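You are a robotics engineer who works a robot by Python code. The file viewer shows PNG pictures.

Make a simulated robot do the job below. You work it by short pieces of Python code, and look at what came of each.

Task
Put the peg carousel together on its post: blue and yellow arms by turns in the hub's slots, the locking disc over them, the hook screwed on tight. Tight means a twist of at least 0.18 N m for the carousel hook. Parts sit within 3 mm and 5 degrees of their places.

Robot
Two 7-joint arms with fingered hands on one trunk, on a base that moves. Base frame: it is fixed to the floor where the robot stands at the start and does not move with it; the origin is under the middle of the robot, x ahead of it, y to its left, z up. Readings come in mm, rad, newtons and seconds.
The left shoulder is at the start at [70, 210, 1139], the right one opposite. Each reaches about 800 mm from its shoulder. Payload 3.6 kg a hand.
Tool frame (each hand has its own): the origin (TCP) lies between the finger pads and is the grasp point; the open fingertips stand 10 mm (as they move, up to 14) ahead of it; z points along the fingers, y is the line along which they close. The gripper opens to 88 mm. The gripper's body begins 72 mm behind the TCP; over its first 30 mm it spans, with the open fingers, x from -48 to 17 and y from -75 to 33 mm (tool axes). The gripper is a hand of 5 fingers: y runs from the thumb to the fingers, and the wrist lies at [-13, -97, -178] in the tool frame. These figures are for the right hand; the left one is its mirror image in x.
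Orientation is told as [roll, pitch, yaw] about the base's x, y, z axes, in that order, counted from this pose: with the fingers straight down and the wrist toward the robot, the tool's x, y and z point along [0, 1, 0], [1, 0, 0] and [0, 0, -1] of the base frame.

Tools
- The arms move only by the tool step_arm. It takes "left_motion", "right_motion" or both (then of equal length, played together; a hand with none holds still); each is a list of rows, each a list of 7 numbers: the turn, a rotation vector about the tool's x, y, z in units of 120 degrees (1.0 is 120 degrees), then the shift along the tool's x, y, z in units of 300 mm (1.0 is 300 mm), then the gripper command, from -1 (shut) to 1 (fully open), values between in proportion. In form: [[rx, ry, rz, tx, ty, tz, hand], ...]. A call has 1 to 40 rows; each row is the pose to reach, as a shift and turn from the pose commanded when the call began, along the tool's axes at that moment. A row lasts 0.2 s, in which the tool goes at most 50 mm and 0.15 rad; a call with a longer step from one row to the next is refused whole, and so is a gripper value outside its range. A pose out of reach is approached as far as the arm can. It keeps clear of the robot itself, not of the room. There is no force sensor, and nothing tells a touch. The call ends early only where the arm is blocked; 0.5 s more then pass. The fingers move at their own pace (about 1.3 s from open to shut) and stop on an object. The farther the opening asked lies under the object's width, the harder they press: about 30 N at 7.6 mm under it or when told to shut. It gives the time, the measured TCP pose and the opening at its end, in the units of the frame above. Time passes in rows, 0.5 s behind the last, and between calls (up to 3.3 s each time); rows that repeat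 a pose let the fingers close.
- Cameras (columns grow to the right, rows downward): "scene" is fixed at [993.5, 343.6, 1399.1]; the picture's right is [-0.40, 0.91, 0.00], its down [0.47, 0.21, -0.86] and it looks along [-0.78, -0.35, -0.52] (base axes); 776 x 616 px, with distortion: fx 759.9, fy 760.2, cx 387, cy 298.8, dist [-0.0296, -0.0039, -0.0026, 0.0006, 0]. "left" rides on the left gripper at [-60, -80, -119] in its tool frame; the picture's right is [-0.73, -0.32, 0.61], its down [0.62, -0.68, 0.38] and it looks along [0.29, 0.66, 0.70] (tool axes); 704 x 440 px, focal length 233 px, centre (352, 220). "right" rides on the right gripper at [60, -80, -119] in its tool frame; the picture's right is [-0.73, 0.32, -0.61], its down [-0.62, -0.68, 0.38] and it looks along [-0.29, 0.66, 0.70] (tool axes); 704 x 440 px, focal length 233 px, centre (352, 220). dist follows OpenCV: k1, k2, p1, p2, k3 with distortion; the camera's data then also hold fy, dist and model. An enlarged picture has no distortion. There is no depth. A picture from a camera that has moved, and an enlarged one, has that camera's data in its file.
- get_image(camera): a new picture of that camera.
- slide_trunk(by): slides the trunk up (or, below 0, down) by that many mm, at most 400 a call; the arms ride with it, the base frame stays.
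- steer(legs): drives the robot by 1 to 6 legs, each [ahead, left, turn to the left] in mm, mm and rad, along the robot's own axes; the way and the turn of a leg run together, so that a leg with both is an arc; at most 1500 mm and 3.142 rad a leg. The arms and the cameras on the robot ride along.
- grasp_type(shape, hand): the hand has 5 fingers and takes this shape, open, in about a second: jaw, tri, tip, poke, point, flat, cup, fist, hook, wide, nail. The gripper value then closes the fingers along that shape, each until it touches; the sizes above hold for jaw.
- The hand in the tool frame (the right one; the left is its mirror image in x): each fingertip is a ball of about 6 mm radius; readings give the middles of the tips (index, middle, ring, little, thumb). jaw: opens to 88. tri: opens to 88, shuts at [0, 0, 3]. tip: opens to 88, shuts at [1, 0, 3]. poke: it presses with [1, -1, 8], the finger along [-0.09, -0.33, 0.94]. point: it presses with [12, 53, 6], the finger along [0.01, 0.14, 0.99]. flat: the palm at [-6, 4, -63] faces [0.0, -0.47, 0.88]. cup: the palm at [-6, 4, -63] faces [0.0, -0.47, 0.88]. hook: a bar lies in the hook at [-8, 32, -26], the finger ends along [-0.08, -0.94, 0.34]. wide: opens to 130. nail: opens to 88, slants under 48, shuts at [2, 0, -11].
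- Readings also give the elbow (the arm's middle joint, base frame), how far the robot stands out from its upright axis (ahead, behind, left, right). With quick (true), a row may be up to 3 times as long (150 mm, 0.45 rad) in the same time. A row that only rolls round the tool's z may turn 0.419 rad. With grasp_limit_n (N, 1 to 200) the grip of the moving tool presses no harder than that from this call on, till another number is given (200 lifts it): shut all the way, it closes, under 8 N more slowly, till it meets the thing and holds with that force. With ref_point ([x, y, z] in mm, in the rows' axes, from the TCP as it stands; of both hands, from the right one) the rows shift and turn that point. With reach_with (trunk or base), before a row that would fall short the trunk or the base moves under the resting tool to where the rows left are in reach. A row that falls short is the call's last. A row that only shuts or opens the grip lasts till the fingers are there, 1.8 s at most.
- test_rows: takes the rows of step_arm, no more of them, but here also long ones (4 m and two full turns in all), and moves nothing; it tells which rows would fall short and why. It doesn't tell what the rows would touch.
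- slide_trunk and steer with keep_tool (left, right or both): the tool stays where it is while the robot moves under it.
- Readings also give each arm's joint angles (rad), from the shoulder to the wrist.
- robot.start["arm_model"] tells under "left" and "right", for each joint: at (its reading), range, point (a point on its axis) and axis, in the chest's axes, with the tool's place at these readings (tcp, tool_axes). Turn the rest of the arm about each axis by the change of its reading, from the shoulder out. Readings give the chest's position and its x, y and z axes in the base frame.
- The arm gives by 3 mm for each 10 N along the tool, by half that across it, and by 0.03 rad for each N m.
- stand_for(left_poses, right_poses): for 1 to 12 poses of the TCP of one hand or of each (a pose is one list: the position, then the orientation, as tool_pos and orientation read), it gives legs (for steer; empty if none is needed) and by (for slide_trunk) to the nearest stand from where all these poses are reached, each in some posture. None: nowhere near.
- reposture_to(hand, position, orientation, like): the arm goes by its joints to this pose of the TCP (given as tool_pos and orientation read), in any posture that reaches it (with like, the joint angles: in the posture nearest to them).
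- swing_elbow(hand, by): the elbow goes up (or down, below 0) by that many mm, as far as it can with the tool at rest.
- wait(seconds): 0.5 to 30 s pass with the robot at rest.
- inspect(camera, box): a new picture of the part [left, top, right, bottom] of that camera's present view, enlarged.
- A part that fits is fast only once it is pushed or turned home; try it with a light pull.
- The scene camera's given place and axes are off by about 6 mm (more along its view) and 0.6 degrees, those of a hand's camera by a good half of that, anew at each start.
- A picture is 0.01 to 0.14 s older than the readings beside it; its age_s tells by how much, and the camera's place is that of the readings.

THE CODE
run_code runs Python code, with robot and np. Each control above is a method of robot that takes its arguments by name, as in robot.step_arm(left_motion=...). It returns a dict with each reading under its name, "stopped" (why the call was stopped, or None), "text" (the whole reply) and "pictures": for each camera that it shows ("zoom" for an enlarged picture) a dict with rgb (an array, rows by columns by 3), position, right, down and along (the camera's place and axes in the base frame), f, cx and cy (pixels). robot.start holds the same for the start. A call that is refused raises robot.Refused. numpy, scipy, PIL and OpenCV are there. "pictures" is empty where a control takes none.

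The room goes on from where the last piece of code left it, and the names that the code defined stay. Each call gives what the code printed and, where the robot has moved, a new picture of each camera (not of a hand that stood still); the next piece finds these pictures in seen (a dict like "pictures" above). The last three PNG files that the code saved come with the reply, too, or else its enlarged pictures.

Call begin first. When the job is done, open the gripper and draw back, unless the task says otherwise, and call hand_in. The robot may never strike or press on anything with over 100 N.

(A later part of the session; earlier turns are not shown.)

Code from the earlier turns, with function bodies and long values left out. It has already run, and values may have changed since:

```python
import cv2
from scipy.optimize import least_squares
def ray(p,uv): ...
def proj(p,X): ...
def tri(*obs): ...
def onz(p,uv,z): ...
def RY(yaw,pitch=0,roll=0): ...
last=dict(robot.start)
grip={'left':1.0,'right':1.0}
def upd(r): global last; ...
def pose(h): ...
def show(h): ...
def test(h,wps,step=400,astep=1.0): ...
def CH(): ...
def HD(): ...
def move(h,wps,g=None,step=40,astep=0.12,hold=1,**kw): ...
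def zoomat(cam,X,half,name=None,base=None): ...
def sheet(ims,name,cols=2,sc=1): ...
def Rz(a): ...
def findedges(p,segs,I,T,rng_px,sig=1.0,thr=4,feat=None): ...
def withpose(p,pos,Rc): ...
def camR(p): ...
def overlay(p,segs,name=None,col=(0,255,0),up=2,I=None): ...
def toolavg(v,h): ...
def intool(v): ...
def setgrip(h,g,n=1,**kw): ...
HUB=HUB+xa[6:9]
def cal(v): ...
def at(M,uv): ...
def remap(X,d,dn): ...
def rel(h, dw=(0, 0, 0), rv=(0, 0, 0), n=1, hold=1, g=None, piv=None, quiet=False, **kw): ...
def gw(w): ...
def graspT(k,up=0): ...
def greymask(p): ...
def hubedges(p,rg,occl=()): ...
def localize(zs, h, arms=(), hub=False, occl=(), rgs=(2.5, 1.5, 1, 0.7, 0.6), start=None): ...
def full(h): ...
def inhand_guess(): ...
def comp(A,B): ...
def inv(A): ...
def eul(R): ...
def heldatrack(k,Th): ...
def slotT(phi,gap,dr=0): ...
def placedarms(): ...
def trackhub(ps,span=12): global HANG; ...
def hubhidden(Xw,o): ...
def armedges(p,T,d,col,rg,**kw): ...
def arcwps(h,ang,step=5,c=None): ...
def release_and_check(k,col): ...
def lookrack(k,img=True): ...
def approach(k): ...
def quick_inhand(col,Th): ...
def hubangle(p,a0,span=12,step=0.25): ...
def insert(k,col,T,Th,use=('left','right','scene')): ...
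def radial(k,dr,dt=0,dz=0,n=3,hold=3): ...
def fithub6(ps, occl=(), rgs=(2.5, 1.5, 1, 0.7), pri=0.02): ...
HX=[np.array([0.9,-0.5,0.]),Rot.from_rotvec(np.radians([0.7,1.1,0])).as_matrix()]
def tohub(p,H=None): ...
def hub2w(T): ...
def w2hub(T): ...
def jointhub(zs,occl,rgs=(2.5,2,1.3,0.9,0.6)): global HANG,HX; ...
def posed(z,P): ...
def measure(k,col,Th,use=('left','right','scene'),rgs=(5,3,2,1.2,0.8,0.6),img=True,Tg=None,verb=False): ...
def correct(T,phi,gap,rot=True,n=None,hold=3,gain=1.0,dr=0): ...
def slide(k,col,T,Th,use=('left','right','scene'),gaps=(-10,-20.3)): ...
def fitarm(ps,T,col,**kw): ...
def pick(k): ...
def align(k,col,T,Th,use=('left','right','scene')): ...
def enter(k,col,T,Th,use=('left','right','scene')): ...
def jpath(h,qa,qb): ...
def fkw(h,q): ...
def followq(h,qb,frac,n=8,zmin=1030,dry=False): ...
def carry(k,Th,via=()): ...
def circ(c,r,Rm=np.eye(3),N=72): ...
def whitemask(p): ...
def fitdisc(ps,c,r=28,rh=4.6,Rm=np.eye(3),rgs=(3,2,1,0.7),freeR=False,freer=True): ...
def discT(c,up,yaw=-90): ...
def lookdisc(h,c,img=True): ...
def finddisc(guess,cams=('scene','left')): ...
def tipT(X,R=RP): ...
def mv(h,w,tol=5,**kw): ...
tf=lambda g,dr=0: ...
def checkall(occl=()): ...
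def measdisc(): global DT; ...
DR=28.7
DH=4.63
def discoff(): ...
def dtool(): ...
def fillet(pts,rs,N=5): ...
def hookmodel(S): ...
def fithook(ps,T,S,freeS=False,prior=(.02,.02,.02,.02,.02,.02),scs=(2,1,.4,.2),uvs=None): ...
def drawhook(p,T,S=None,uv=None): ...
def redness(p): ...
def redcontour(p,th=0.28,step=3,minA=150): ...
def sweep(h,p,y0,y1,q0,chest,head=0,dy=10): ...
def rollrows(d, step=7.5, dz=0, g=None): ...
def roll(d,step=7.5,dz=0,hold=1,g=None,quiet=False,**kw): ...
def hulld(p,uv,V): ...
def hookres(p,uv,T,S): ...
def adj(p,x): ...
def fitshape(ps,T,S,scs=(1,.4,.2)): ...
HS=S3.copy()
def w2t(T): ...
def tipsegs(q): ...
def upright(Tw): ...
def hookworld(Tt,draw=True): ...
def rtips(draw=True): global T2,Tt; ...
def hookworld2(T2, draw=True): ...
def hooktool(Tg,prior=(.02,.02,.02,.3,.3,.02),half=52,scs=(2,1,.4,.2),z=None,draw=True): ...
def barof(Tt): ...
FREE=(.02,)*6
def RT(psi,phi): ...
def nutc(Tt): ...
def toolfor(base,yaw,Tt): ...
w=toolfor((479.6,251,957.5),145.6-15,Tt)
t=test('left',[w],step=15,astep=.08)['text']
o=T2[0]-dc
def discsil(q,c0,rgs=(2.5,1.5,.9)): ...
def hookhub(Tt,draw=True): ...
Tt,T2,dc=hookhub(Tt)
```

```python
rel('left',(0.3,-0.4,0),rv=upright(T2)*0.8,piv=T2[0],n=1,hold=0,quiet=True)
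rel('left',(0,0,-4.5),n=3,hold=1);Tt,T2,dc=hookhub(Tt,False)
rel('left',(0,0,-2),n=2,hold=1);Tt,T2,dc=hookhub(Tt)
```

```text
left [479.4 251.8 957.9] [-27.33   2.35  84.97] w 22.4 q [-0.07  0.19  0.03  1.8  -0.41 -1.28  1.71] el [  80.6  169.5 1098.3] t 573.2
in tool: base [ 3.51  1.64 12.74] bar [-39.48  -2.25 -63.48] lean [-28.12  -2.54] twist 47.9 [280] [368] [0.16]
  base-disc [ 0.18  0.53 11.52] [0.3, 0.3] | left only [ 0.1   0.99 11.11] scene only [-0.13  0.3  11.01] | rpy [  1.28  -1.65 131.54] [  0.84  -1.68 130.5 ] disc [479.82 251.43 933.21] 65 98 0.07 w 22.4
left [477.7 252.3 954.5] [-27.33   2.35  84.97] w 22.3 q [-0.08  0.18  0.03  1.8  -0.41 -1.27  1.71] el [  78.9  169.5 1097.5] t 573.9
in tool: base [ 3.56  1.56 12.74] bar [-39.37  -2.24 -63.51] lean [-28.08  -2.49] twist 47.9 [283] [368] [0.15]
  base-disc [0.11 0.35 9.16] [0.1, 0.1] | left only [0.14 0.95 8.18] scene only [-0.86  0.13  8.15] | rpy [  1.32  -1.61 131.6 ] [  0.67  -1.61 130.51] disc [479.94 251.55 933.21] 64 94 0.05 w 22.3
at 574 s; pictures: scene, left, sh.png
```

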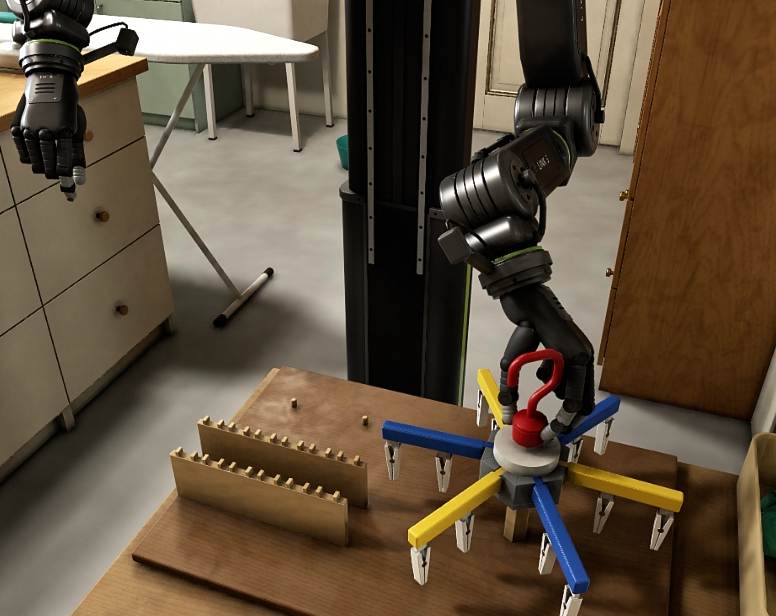

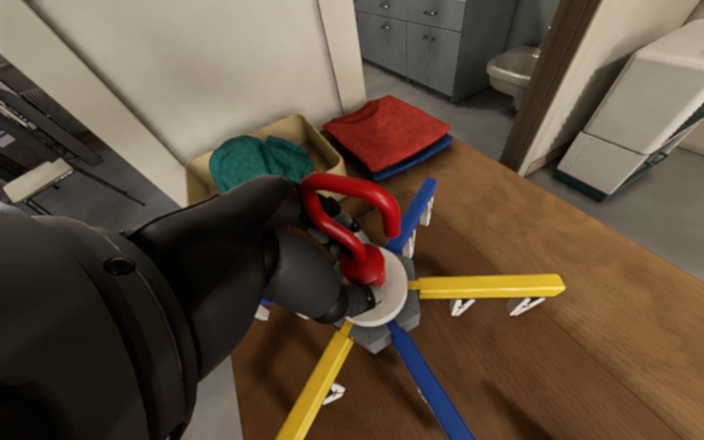

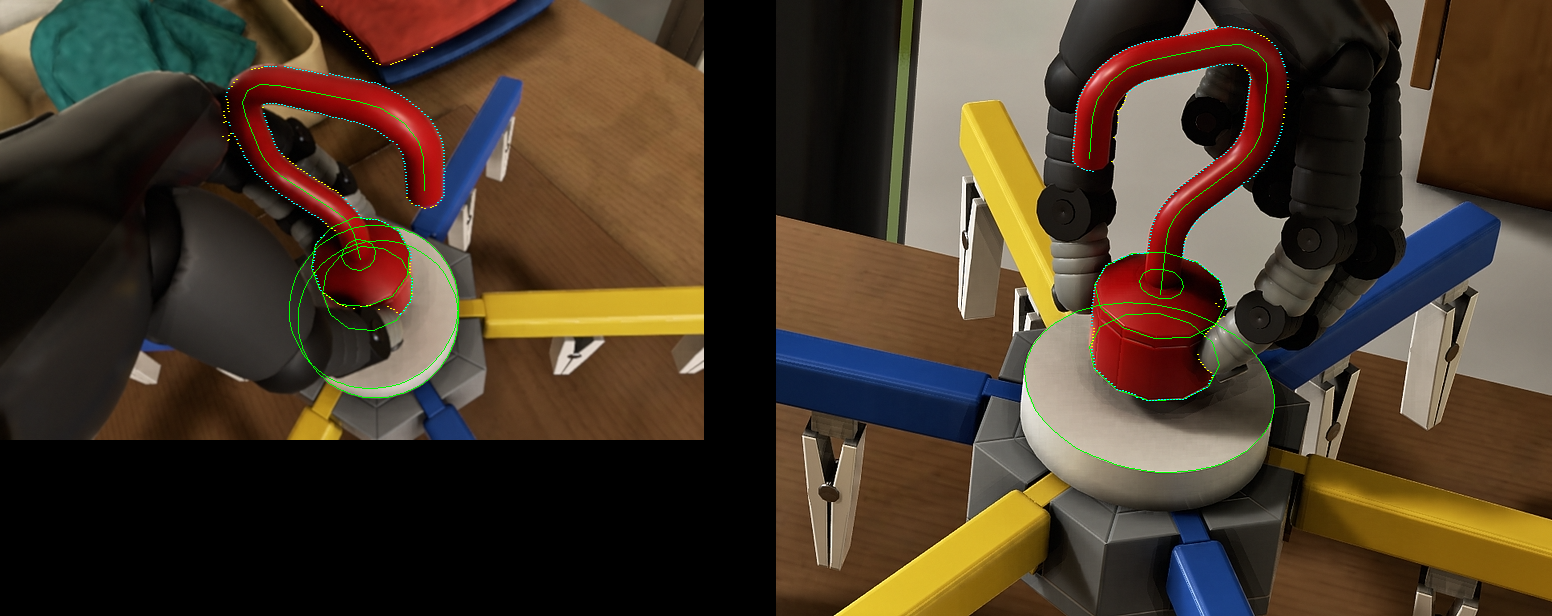

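```python
rel('left',(0,-0.2,0),rv=upright(T2)*0.7,piv=T2[0],n=1,hold=0,quiet=True)
h=T2[0][2]-dc[2]
for i in range(3):
    rel('left',(0,0,-1.5),n=1,hold=1,quiet=True);Tt,T2,dc=hookhub(Tt);h2=T2[0][2]-dc[2];print('followed',h-h2)
    if h-h2<0.8: break
    h=h2
```

```text
in tool: base [ 3.53  1.5  12.79] bar [-39.43  -2.22 -63.46] lean [-28.1   -2.43] twist 47.9 [277] [360] [0.15]
  base-disc [0.17 0.31 8.02] [0.2, 0.2] | left only [0.17 0.79 7.36] scene only [-0.27  0.18  7.46] | rpy [  0.38  -0.64 131.57] [ -0.26  -0.73 130.67] disc [480.01 251.61 933.21] 61 98 0.05 w 22.3
followed 1.133503076391662
in tool: base [ 4.22  1.48 12.92] bar [-38.86  -2.03 -63.26] lean [-28.18  -2.3 ] twist 49.9 [280] [356] [0.13]
  base-disc [-0.3   0.08  5.07] [0.1, 0.1] | left only [-0.29  0.5   4.44] scene only [-0.5   0.04  4.75] | rpy [  0.59  -0.58 129.67] [ -0.13  -0.79 128.77] disc [480.15 251.55 933.21] 60 97 0.05 w 22.3
followed 2.950674972134948
in tool: base [ 4.06  1.55 12.82] bar [-38.89  -1.61 -63.45] lean [-28.09  -2.07] twist 49.7 [279] [361] [0.15]
  base-disc [-0.43  0.07  4.78] [0.1, 0.1] | left only [-0.44  0.42  4.34] scene only [-0.73 -0.04  4.36] | rpy [  0.67  -0.33 129.77] [  0.13  -0.38 128.79] disc [480.23 251.58 933.21] 61 96 0.08 w 22.3
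followed 0.2896231133634046
at 577 s; pictures: scene, left, sh.png
```

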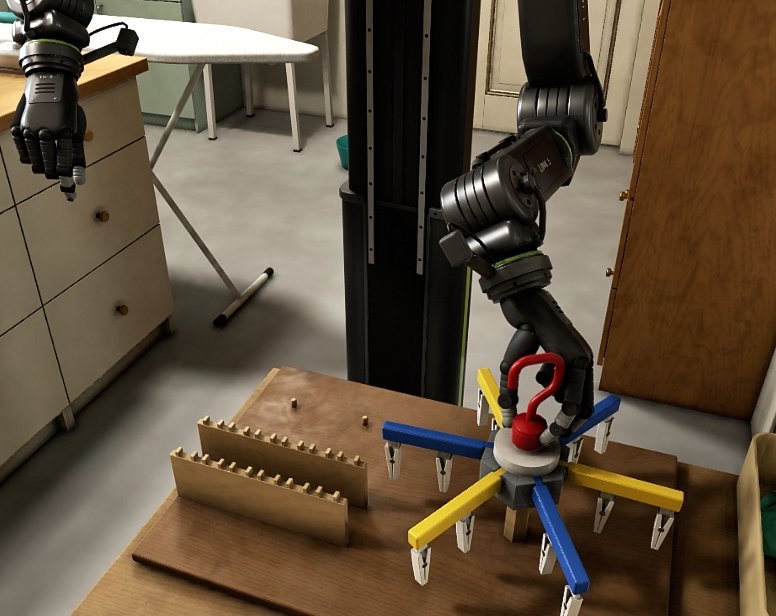

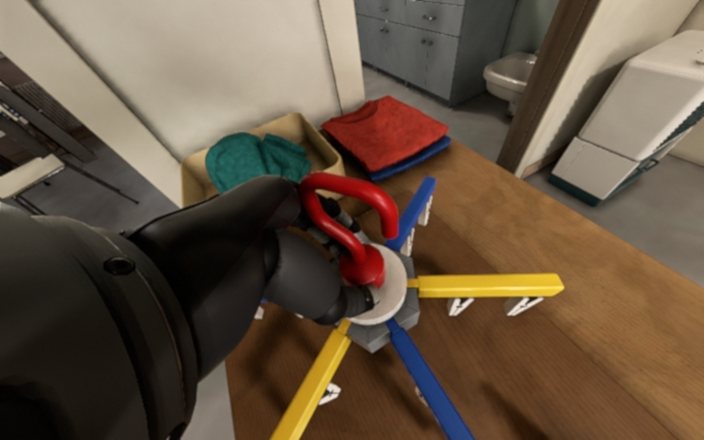

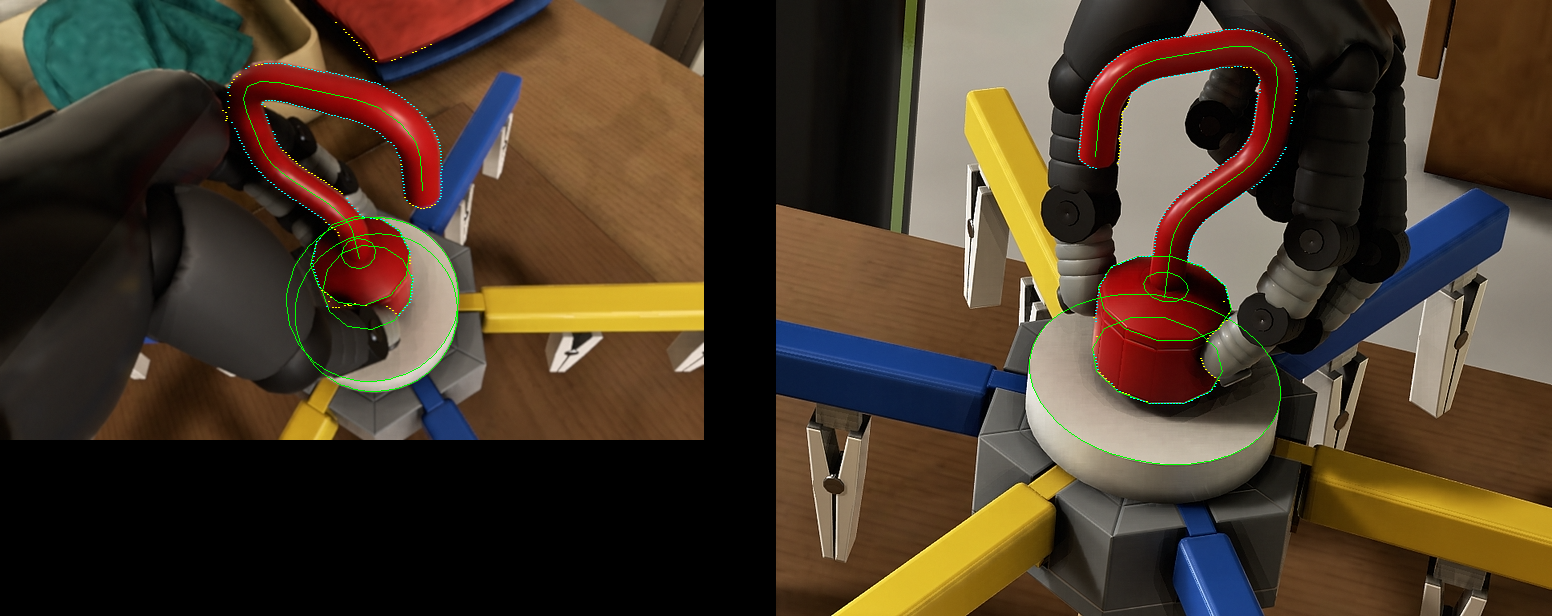

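```python
rel('left',(0.3,0,-1.0),n=1,hold=1);Tt,T2,dc=hookhub(Tt,False)
def axturn(d,dz=0,step=4,hold=1,dw=(0,0)):
    # clockwise by d degrees about the hook's axis as seen in the hand
    piv=comp(pose('left'),Tt)[0];rel('left',(dw[0],dw[1],-dz),rv=(0,0,-d),piv=piv,n=int(np.ceil(abs(d)/step)),hold=hold)
axturn(30,dz=0.1);Tt,T2,dc=hookhub(Tt)
```

```text
left [476.7 252.1 949.8] [-28.71   2.29  84.91] w 24.7 q [-0.09  0.2   0.02  1.78 -0.42 -1.23  1.75] el [  78.2  167.7 1095.7] t 577.0
in tool: base [ 3.76  1.25 12.09] bar [-38.9   -1.57 -64.36] lean [-27.9   -1.85] twist 49.6 [276] [354] [0.16]
  base-disc [-0.44  0.02  4.65] [0.2, 0.2] | left only [-0.47  0.39  4.24] scene only [-0.69 -0.13  4.23] | rpy [  0.67  -0.06 129.67] [  0.07  -0.04 128.95] disc [479.88 251.8  933.21] 60 96 0.08 w 24.7
left [478.  253.4 949.8] [-28.76   2.35  55.23] w 22.1 q [-0.19  0.51 -0.02  1.8   0.06 -0.92  1.42] el [  52.8  258.  1128.7] t 579.4
in tool: base [ 3.01  1.11 12.11] bar [-40.13  -1.23 -64.09] lean [-28.22  -1.52] twist 45.9 [283] [373] [0.13]
  base-disc [-0.38  0.1   4.71] [0.2, 0.2] | left only [-0.3   0.49  4.3 ] scene only [-0.73 -0.17  4.17] | rpy [  1.07  -0.04 103.59] [  0.32  -0.07 103.04] disc [479.95 251.7  933.21] 57 97 0.01 w 22.1
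at 579 s; pictures: scene, left, sh.png
```

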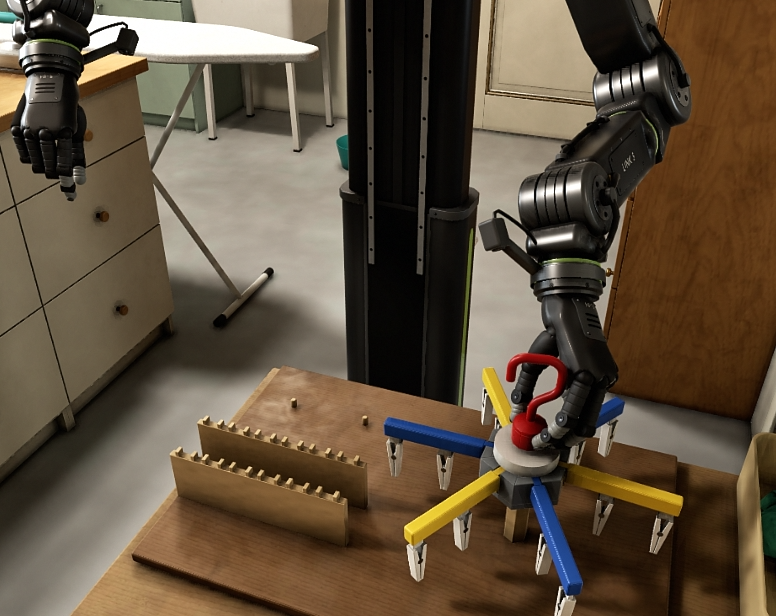

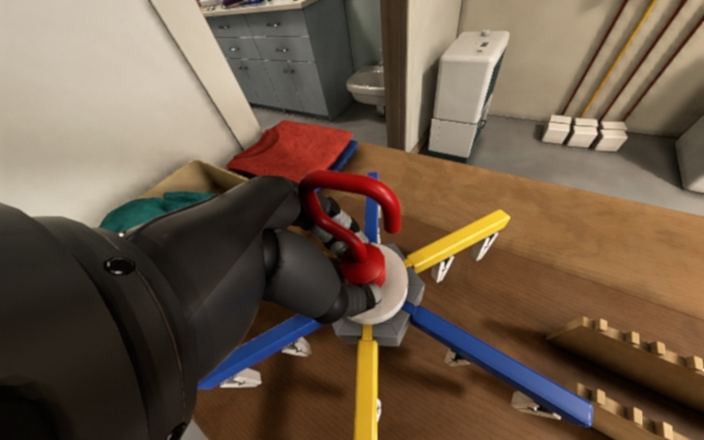

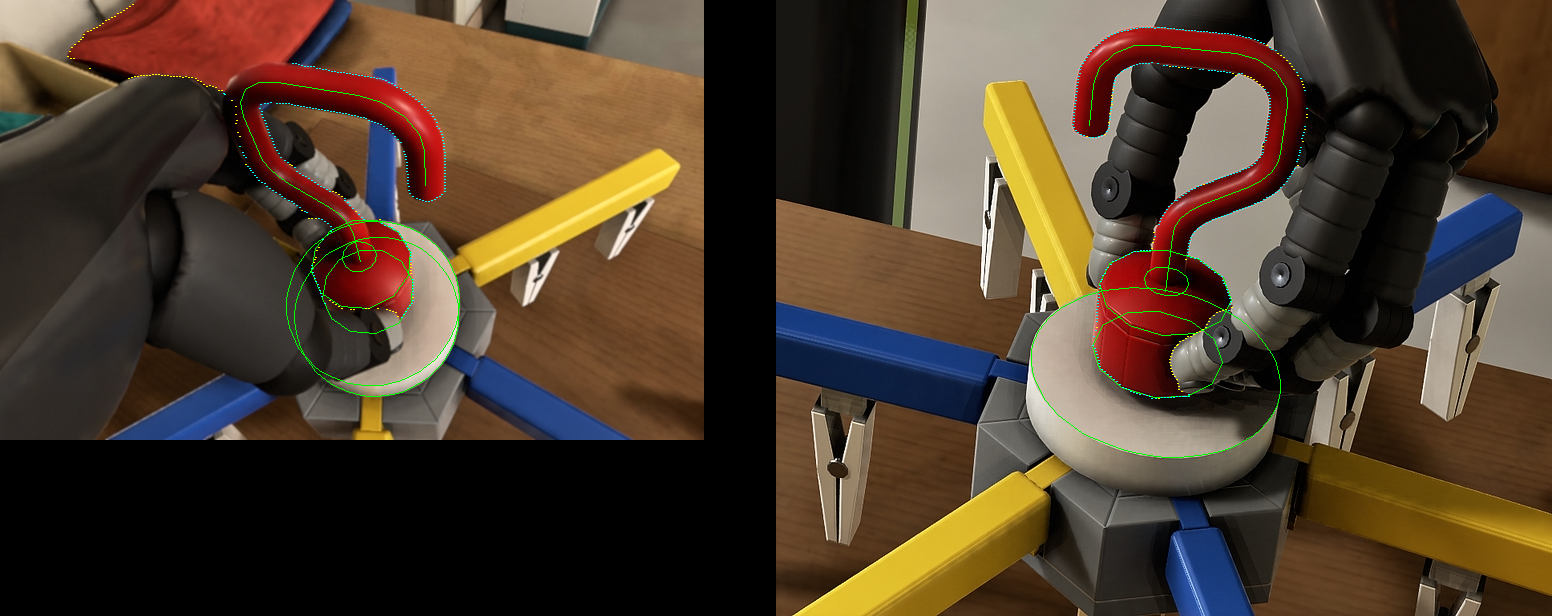

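```python
def axtest(d):
    p,R=pose('left');piv=comp((p,R),Tt)[0]
    return test('left',[(piv+Rz(-x)@(p-piv),Rz(-x)@R) for x in np.linspace(0,d,int(abs(d)/5)+1)[1:]])['text'].split('\n')[0][:200]
print(axtest(75))
for i in range(2):
    axturn(35,dz=0.12,step=3.5);Tt,T2,dc=hookhub(Tt)
    assert np.linalg.norm(dc[:2]-[479.8,251.4])<2
```

```text
every row is in reach
left [478.6 255.2 949.4] [-28.59   2.23  20.  ] w 23.0 q [-0.06  0.98 -0.37  1.61  0.89 -0.47  0.8 ] el [  89.4  356.9 1216.6] t 582.2
in tool: base [ 2.91  1.28 12.67] bar [-39.2   -0.95 -64.1 ] lean [-27.55  -1.46] twist 45.3 [285] [401] [0.16]
  base-disc [-0.32  0.17  4.6 ] [0.1, 0.1] | left only [0.4  0.49 3.09] scene only [-0.18  0.05  4.59] | rpy [ 0.72  0.38 68.86] [ 0.12 -0.03 67.71] disc [479.57 251.69 933.21] 49 72 0.04 w 23.0
left [481.2 256.1 948.4] [-28.65   2.23 -15.13] w 22.5 q [ 0.26  0.95 -0.53  1.24  1.82 -0.81 -0.52] el [ 148.9  351.7 1216.5] t 584.8
in tool: base [ 2.41  1.38 12.45] bar [-39.78  -1.18 -64.27] lean [-27.6   -1.68] twist 42.1 [300] [350] [0.13]
  base-disc [-0.15  0.29  4.45] [0.1, 0.1] | left only [0.47 0.15 3.1 ] scene only [-0.49  0.01  4.1 ] | rpy [ 0.56  0.26 36.79] [-0.1   0.16 36.18] disc [479.56 251.71 933.21] 38 61 0.06 w 22.5
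at 585 s; pictures: scene, left, sh.png
```

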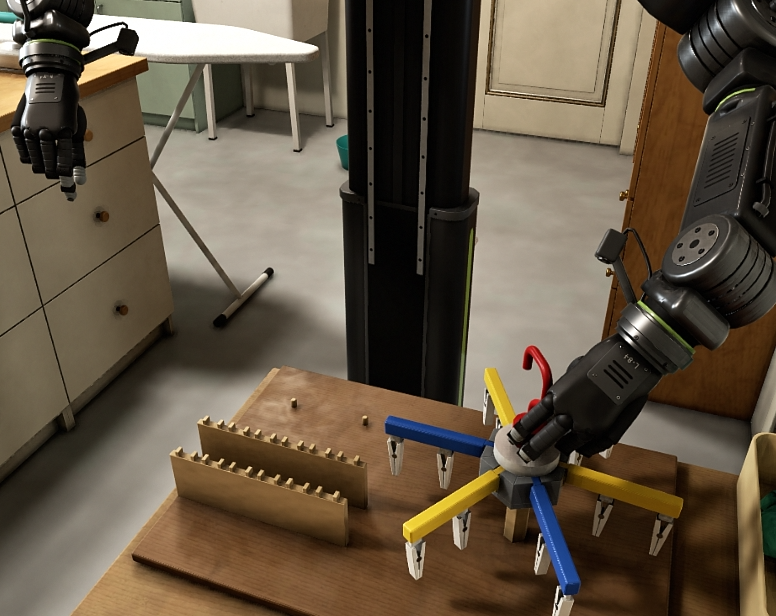

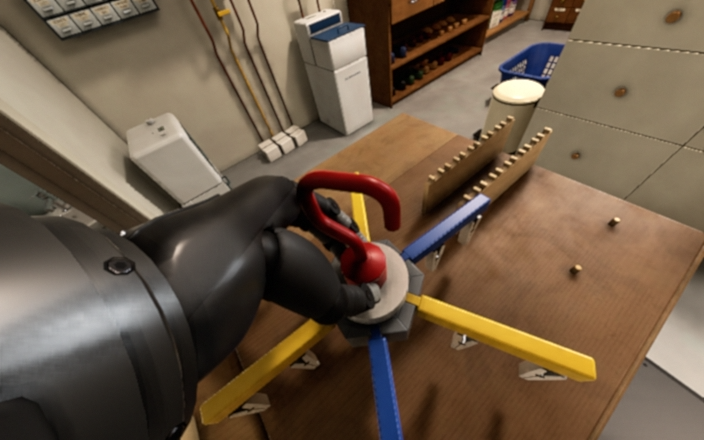

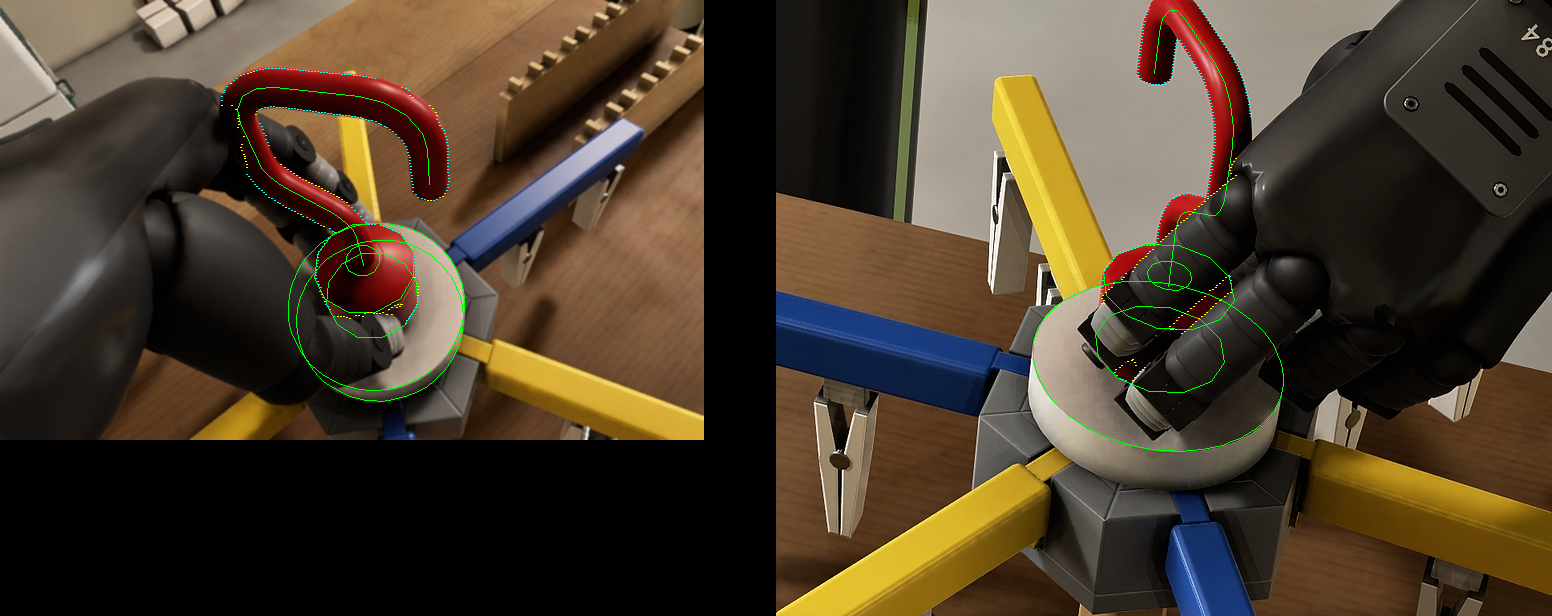

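```python
rel('left',(0,0,1.0),n=1,hold=0,quiet=True)
setgrip('left',gw(48),n=1)
p,R=pose('left')
wps=[(p-R[:,2]*20+[0,0,2],R),(p-R[:,2]*75+[0,0,5],R)]
t=test('left',wps,step=15)['text'];print(t[:150]);assert t.startswith('every')
move('left',wps,step=12,hold=1)
Tt=comp(inv(pose('left')),T2);Tt,T2,dc=hookhub(Tt)
```

```text
left [480.  255.  949.6] [-28.76   2.35 -15.18] w 48.7 q [ 0.26  0.95 -0.53  1.25  1.82 -0.81 -0.51] el [ 148.3  352.5 1219.9] t 588.0
  tips [[-6.8, 29.8, 3.8], [7.7, 29.8, 3.8], [21.6, -6.0, -47.0], [30.2, -7.5, -52.0], [-0.6, -31.0, 2.8]]
every row is in reach
left fingertips at the last pose, as now bent (base frame): [[519.0, 274.0, 1019.0], [522.0, 286.0, 1012.0], [498.0, 330.0, 1052
left [ 492.6  289.5 1020.2] [-28.76   2.35 -15.18] w 49.0 q [ 0.32  1.08 -0.5   1.3   1.88 -0.92 -0.44] el [ 152.2  373.2 1257.1] t 590.0
in tool: base [ 5.34  0.55 91.57] bar [-37.07  -2.44  14.98] lean [-27.74  -1.96] twist 44.9 [281] [312] [0.12]
  base-disc [-0.34  0.16  4.28] [0.1, 0.1] | left only [-0.13  0.01  3.46] scene only [-0.43 -0.    4.15] | rpy [ 0.41  0.05 34.16] [-0.13 -0.2  33.54] disc [479.66 251.49 933.21] 70 100 0.1 w 49.0
at 590 s; pictures: scene, left, sh.png
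```

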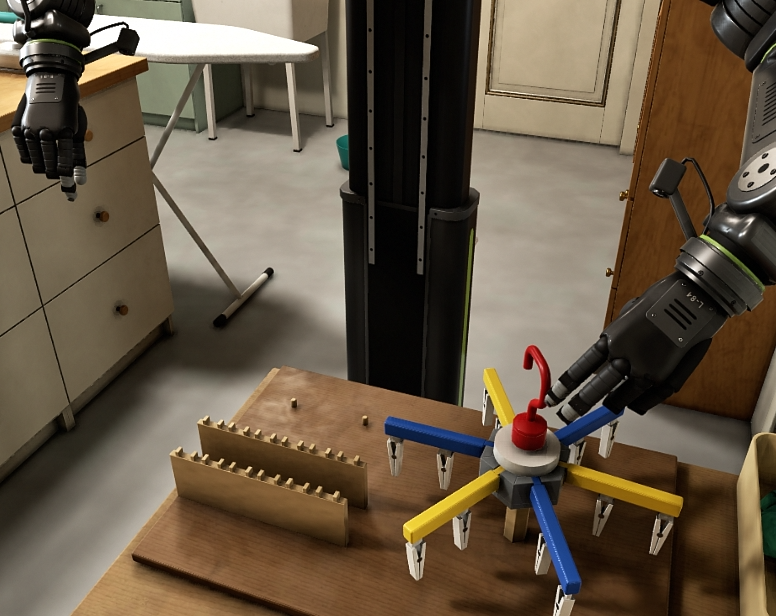

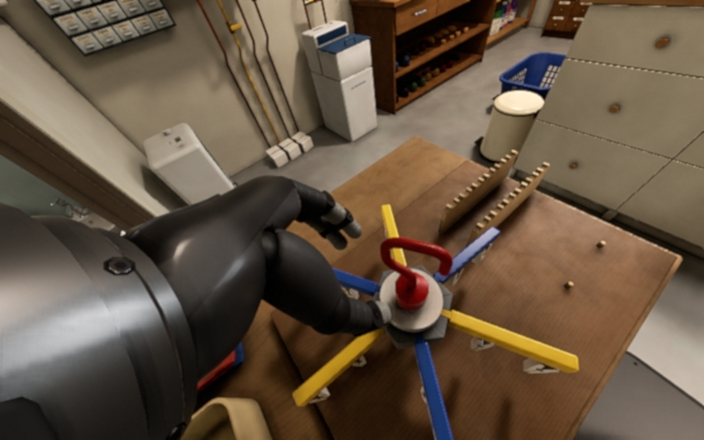

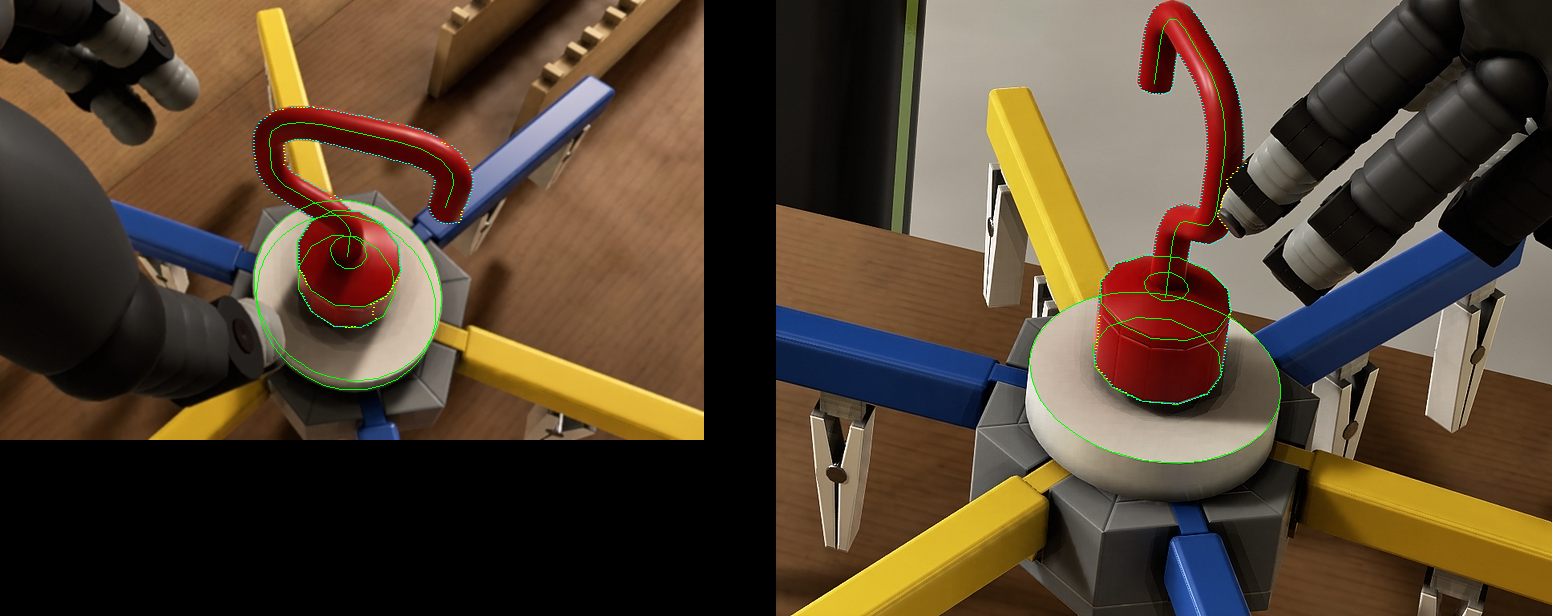

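```python
p,R=pose('left');AX=np.array([479.4,251.6])
wps=[(p-R[:,2]*45,R),(np.array([*AX,1065.]),RY(-56))]
t=test('left',wps,step=15,astep=.08)['text'];print(t[:150]);assert t.startswith('every')
move('left',wps,step=15,astep=.08,g=gw(34),hold=2);print(CH())
TW=(np.array([*AX,937.5]),Rz(34))
Tt,z,I=hooktool(w2t(TW));I.save('a.png')
print(robot.test_rows(left_motion=[[0,0,0,0,0,38/300,-.2]]+[[0,0,a/120,0,0,38/300,-.2] for a in range(5,45,5)])['text'][:100])
```

```text
every row is in reach
left fingertips at the last pose, as now bent (base frame): [[490.0, 222.0, 1061.0], [502.0, 231.0, 1061.0], [492.0, 268.0, 1112
left [ 478.9  250.7 1066.3] [  0.11   0.11 -55.81] w 35.0 q [ 0.36  1.17 -0.52  1.65  1.66 -1.01 -0.87] el [ 146.2  390.4 1282. ] t 593.3
[  10.9 -101.  1399.4]
in tool: base [ -0.06  -0.41 127.87] bar [ 0.1   0.56 40.29] lean [0.11 0.63] twist 0.8 [283] [320] [0.12]
every row is in reach
left fingertips at the last pose, as now bent (base frame): [[470.0, 229.0, 10
at 593 s; pictures: scene, left, a.png
```

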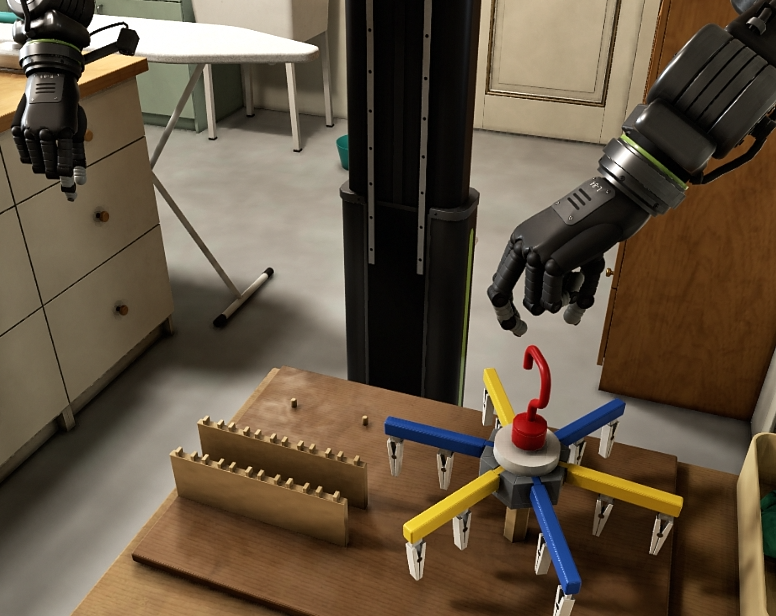

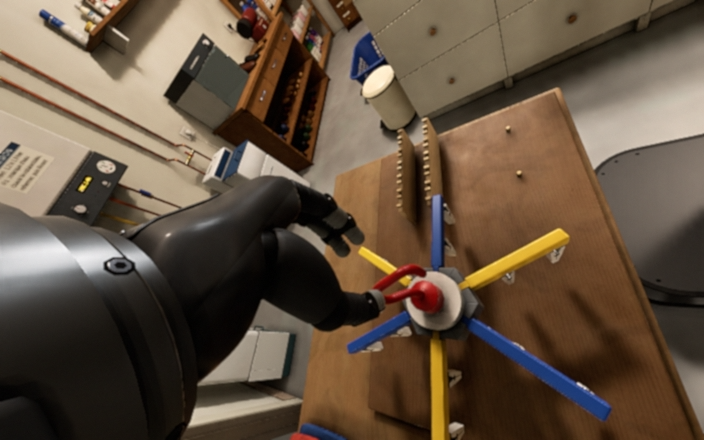

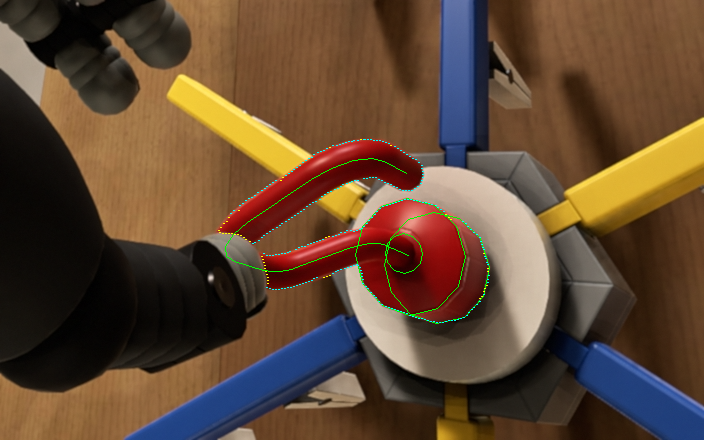

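```python
BAR=np.array([-0.8,-1.3,2.8])
def twist(Tt):
    u=Tt[1][:,0];return (np.degrees(np.arctan2(u[1],u[0]))+90)%180-90
def state(draw=False,guess=None):
    global Tt,T2,dc,TW
    Tt,T2,dc=hookhub(Tt if guess is None else guess,draw);TW=T2;return twist(Tt)
def hookhub(Tt,draw=True):
    p,R=pose('left');Tw=comp((p,R),Tt)
    zl=zoomat('left',Tw[0]+Tw[1]@[0,0,40],62);zs_=zoomat('scene',Tw[0]+[0,0,30],70)
    ql=intool(zl);Tt,_,info=fithook([ql],Tt,HS,prior=(.02,.02,.02,.1,.1,.02),scs=(3,1.5,.6,.25))
    Tw=comp(toolavg(zl,'left'),Tt);q=cal(zs_);ql=cal(zl)
    Ts,_,i2=fithook([q],Tw,HS,prior=(.15,.15,.15,.5,.5,.2),scs=(2,1,.4,.2))
    c,r,rh,Rm,n,med=fitdisc([q],HUB+HX[0]+[0,0,12.2],DR,DH,rgs=(3,2,1.3,.9,.7),freeR=False,freer=False)
    dc=onz(q,proj(q,c)[0],HUB[2]+12.3)
    cl,nl,medl=discsil(ql,dc);ql2=withpose(ql,ql['position']+dc-cl,camR(ql))
    X,e=tri((q,proj(q,Ts[0]+Ts[1]@[0,0,10])[0]),(ql2,proj(ql,Tw[0]+Tw[1]@[0,0,10])[0]));X=X-Tw[1]@[0,0,10]
    print('hand yaw %.1f twist %.1f bar'%(np.degrees(last['left_orientation'][2]),twist(Tt)),barof(Tt).round(1),'| base-disc',(X-dc).round(2),'hook rpy',eul(Ts[1]).round(1),'disc',dc[:2].round(1),'w',last['left_gripper_width'],'fit',info['inl'],info['n'],i2['inl'],e,'t',last['clock'])
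    if draw: sheet([overlay(ql,np.r_[circ(cl,DR),circ(cl-[0,0,12],DR)],up=1,I=drawhook(ql,Tw)),overlay(q,circ(dc,DR),up=1,I=drawhook(q,Ts))],'sh.png')
    return Tt,(X,Tw[1]),dc
def centre(dz=True):
    global Tt
    p,R=pose('left');Tw=comp((p,R),Tt);d=R@(barof(Tt)-BAR)
    if not dz: d[2]=0
    rel('left',d,n=max(1,int(np.linalg.norm(d)/10)+1),hold=2,quiet=True);Tt=comp(inv(pose('left')),Tw)
def turn(d,step=5,hold=1):
    p,R=pose('left');piv=p+R@np.r_[BAR]
    rel('left',(0,0,-d/360*1.25),rv=(0,0,-d),piv=piv,n=int(np.ceil(abs(d)/step)),hold=hold,quiet=True)
centre();state()
if np.linalg.norm(barof(Tt)-BAR)>1: centre();state()
setgrip('left',-1,n=1,grasp_limit_n=7);state()
turn(40);state(True)
```

```text
hand yaw -55.8 twist -0.3 bar [-0.5 -0.7  3.9] | base-disc [-0.23  0.27  4.4 ] hook rpy [-0.1 -0.2 33.6] disc [479.7 251.5] w 35.0 fit [214] [280] [320] [0.1, 0.1] t 594.6
hand yaw -55.8 twist -0.3 bar [-0.5 -2.1  2.5] | base-disc [-0.32  0.26  4.34] hook rpy [-0.1 -0.1 33.6] disc [479.6 251.5] w 35.0 fit [216] [275] [313] [0.1, 0.1] t 595.3
left [ 481.7  249.2 1028. ] [  0.06   0.06 -55.81] w 4.5 q [ 0.34  1.09 -0.54  1.56  1.63 -0.98 -0.94] el [ 151.3  377.8 1262.7] t 597.7
  tips [[-6.7, 5.9, 2.7], [7.2, 6.2, 2.7], [20.8, -5.8, -49.9], [30.3, -7.6, -55.3], [0.0, -9.6, 2.8]]
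hand yaw -55.8 twist 0.1 bar [-0.6 -0.4  2.7] | base-disc [-0.16  0.3   4.52] hook rpy [ 0.3 -0.2 34.2] disc [479.9 251.2] w 4.5 fit [194] [239] [264] [0.1, 0.1] t 597.7
hand yaw -95.9 twist -6.5 bar [-0.9 -0.7  2.4] | base-disc [-0.39  0.22  4.07] hook rpy [0.1 0.1 0.4] disc [479.9 251.4] w 2.4 fit [182] [257] [271] [0.1, 0.1] t 600.0
at 600 s; pictures: scene, left, sh.png
```

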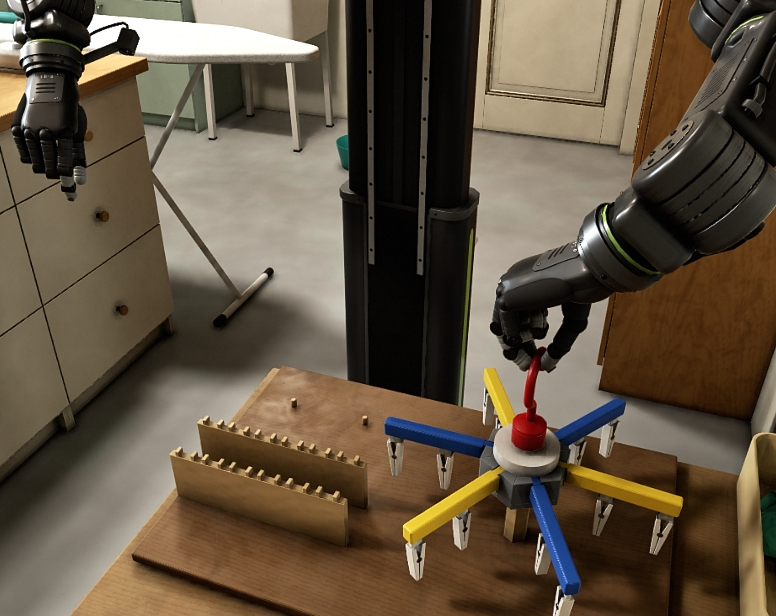

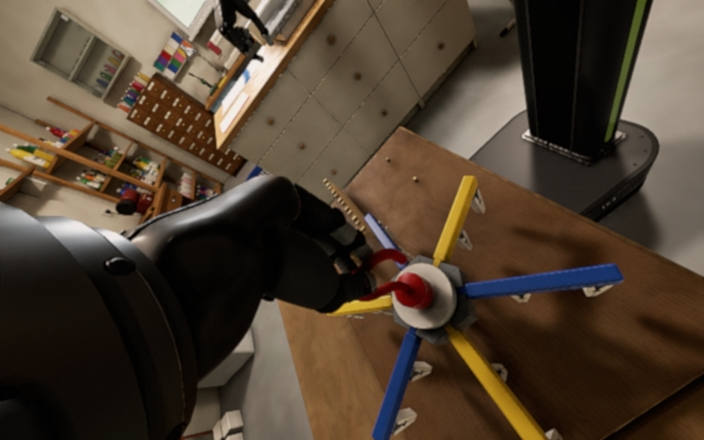

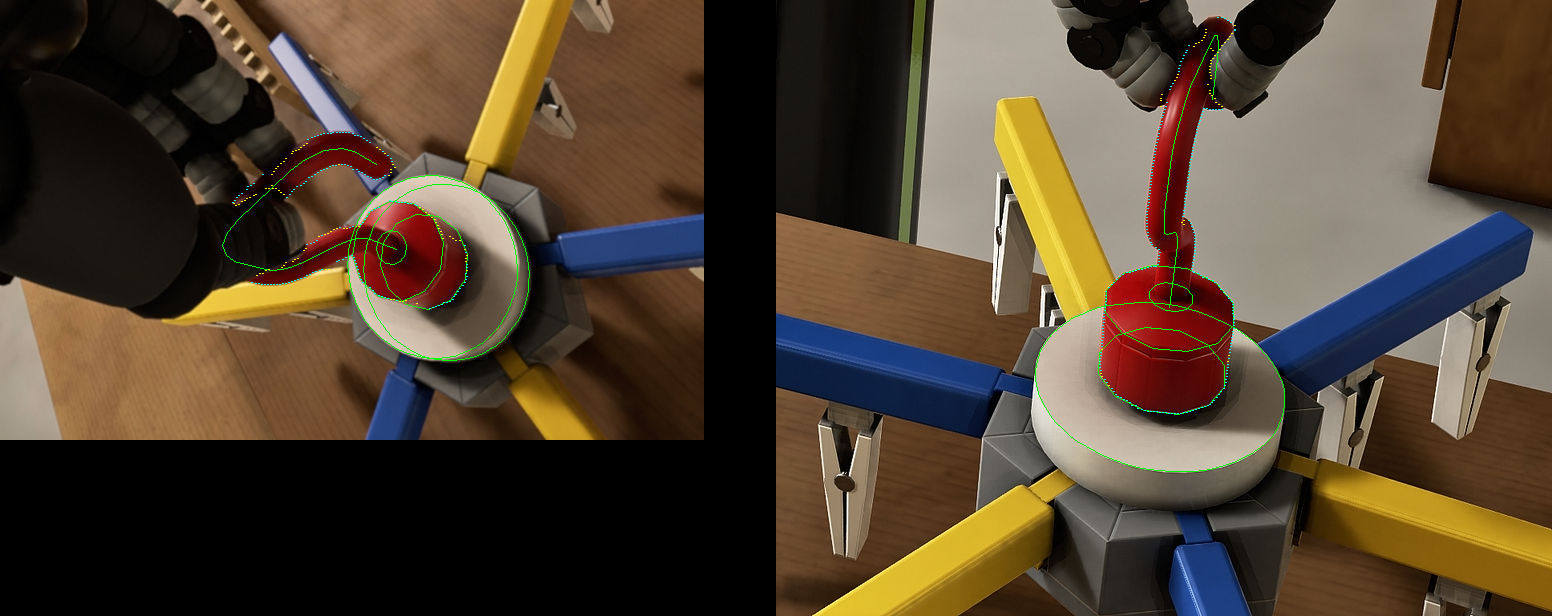

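```python
def regrip(maxyaw=100,force=8):
    global Tt
    setq('left',gw(30));state()
    rel('left',(0,0,18),n=2,hold=0,quiet=True)
    y=np.degrees(last['left_orientation'][2]);pl=eul(TW[1])[2]
    tgt=max(pl+90+180*k for k in range(-3,3) if pl+90+180*k<=maxyaw);d=tgt-y
    if abs(d)>.5:
        rows=rollrows(-d,7.5);t=robot.test_rows(left_motion=rows)['text'];assert t.startswith('every'),t
        roll(-d,step=7.5,hold=2,quiet=True)
    state(guess=w2t(TW));assert abs(twist(Tt))<4
    centre();state()
    if np.linalg.norm(barof(Tt)-BAR)>1.1: centre();state()
    setq('left',-1,grasp_limit_n=force);state()
def setq(h,g,n=1,**kw):
    grip[h]=g;return upd(robot.step_arm(**{h+'_motion':[[0,0,0,0,0,0,float(g)]]*n},**kw))
def stroke(minyaw=-95,chunk=47,lag=16):
    y=np.degrees(last['left_orientation'][2]);n=int(np.ceil((y-minyaw)/chunk));d=(y-minyaw)/n
    for i in range(n):
        turn(d);tw=state(i==n-1)
        assert np.linalg.norm(dc[:2]-[479.8,251.4])<2.5
        if tw<-lag: print('RESISTS');state(True);return False
        e=barof(Tt)-BAR
        if np.linalg.norm(e[:2])>2.2: print('off axis',e)
    return True
BAR=np.array([-0.8,-1.0,2.7])
regrip();stroke();show('left');print(CH())
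```

```text
hand yaw -95.9 twist -6.9 bar [-1.6 -1.1  3.3] | base-disc [-0.47  0.3   3.98] hook rpy [-0.1 -0.3  0.6] disc [479.6 251.5] w 28.5 fit [194] [261] [303] [0.2, 0.2] t 602.0
hand yaw 91.0 twist 0.4 bar [ 1.6  3.5 20.3] | base-disc [0.11 0.21 4.65] hook rpy [-0.1 -0.4  0.6] disc [479.6 251.5] w 28.5 fit [205] [233] [308] [0.2, 0.2] t 608.5
hand yaw 90.9 twist 0.1 bar [-0.6 -0.6  2.4] | base-disc [0.19 0.27 4.75] hook rpy [-0.1 -0.4  0.6] disc [479.7 251.5] w 28.5 fit [210] [245] [310] [0.2, 0.2] t 609.4
hand yaw 91.0 twist 0.2 bar [-0.6 -0.7  2.9] | base-disc [0.16 0.2  4.76] hook rpy [ 0.1 -0.4  0.6] disc [479.7 251.3] w 0.0 fit [160] [173] [273] [0.2, 0.2] t 611.0
hand yaw 44.4 twist 1.9 bar [-1.2 -0.4  3.6] | base-disc [-0.26  0.15  4.32] hook rpy [  0.1  -0.2 -46.4] disc [479.6 251.4] w 0.0 fit [173] [235] [320] [0.1, 0.1] t 613.6
hand yaw -1.9 twist 9.4 bar [-25.3 -55.5 -92. ] | base-disc [-14.88  -0.64  52.92] hook rpy [  13.3    4.7 -102.2] disc [479.5 251.6] w 0.0 fit [80] [297] [30] [0.4, 0.4] t 616.1
off axis [-24.51 -54.52 -94.7 ]
hand yaw -48.6 twist 4.6 bar [ -42.1  -77.7 -140.9] | base-disc [-38.6   11.15 157.55] hook rpy [  28.4   16.2 -143.4] disc [479.6 250.9] w 0.0 fit [102] [104] [0] [0.5, 0.5] t 618.6
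off axis [ -41.32  -76.72 -143.63]
hand yaw -95.0 twist 7.4 bar [ -46.5  -74.2 -138. ] | base-disc [-18.93  32.45 159.19] hook rpy [ 27.8  21.7 167.8] disc [479.6 250.9] w 0.0 fit [79] [82] [0] [0.2, 0.2] t 621.3
off axis [ -45.72  -73.21 -140.65]
left [ 480.2  250.3 1027.1] [ -0.29  -0.57 -95.  ] w 0.0 q [ 1.26  1.06 -1.77  1.22  2.31 -1.14 -1.82] el [ 239.5  365.5 1343.9] t 621.3
[  11.   -99.6 1401.7]
at 621 s; pictures: scene, sh.png
```

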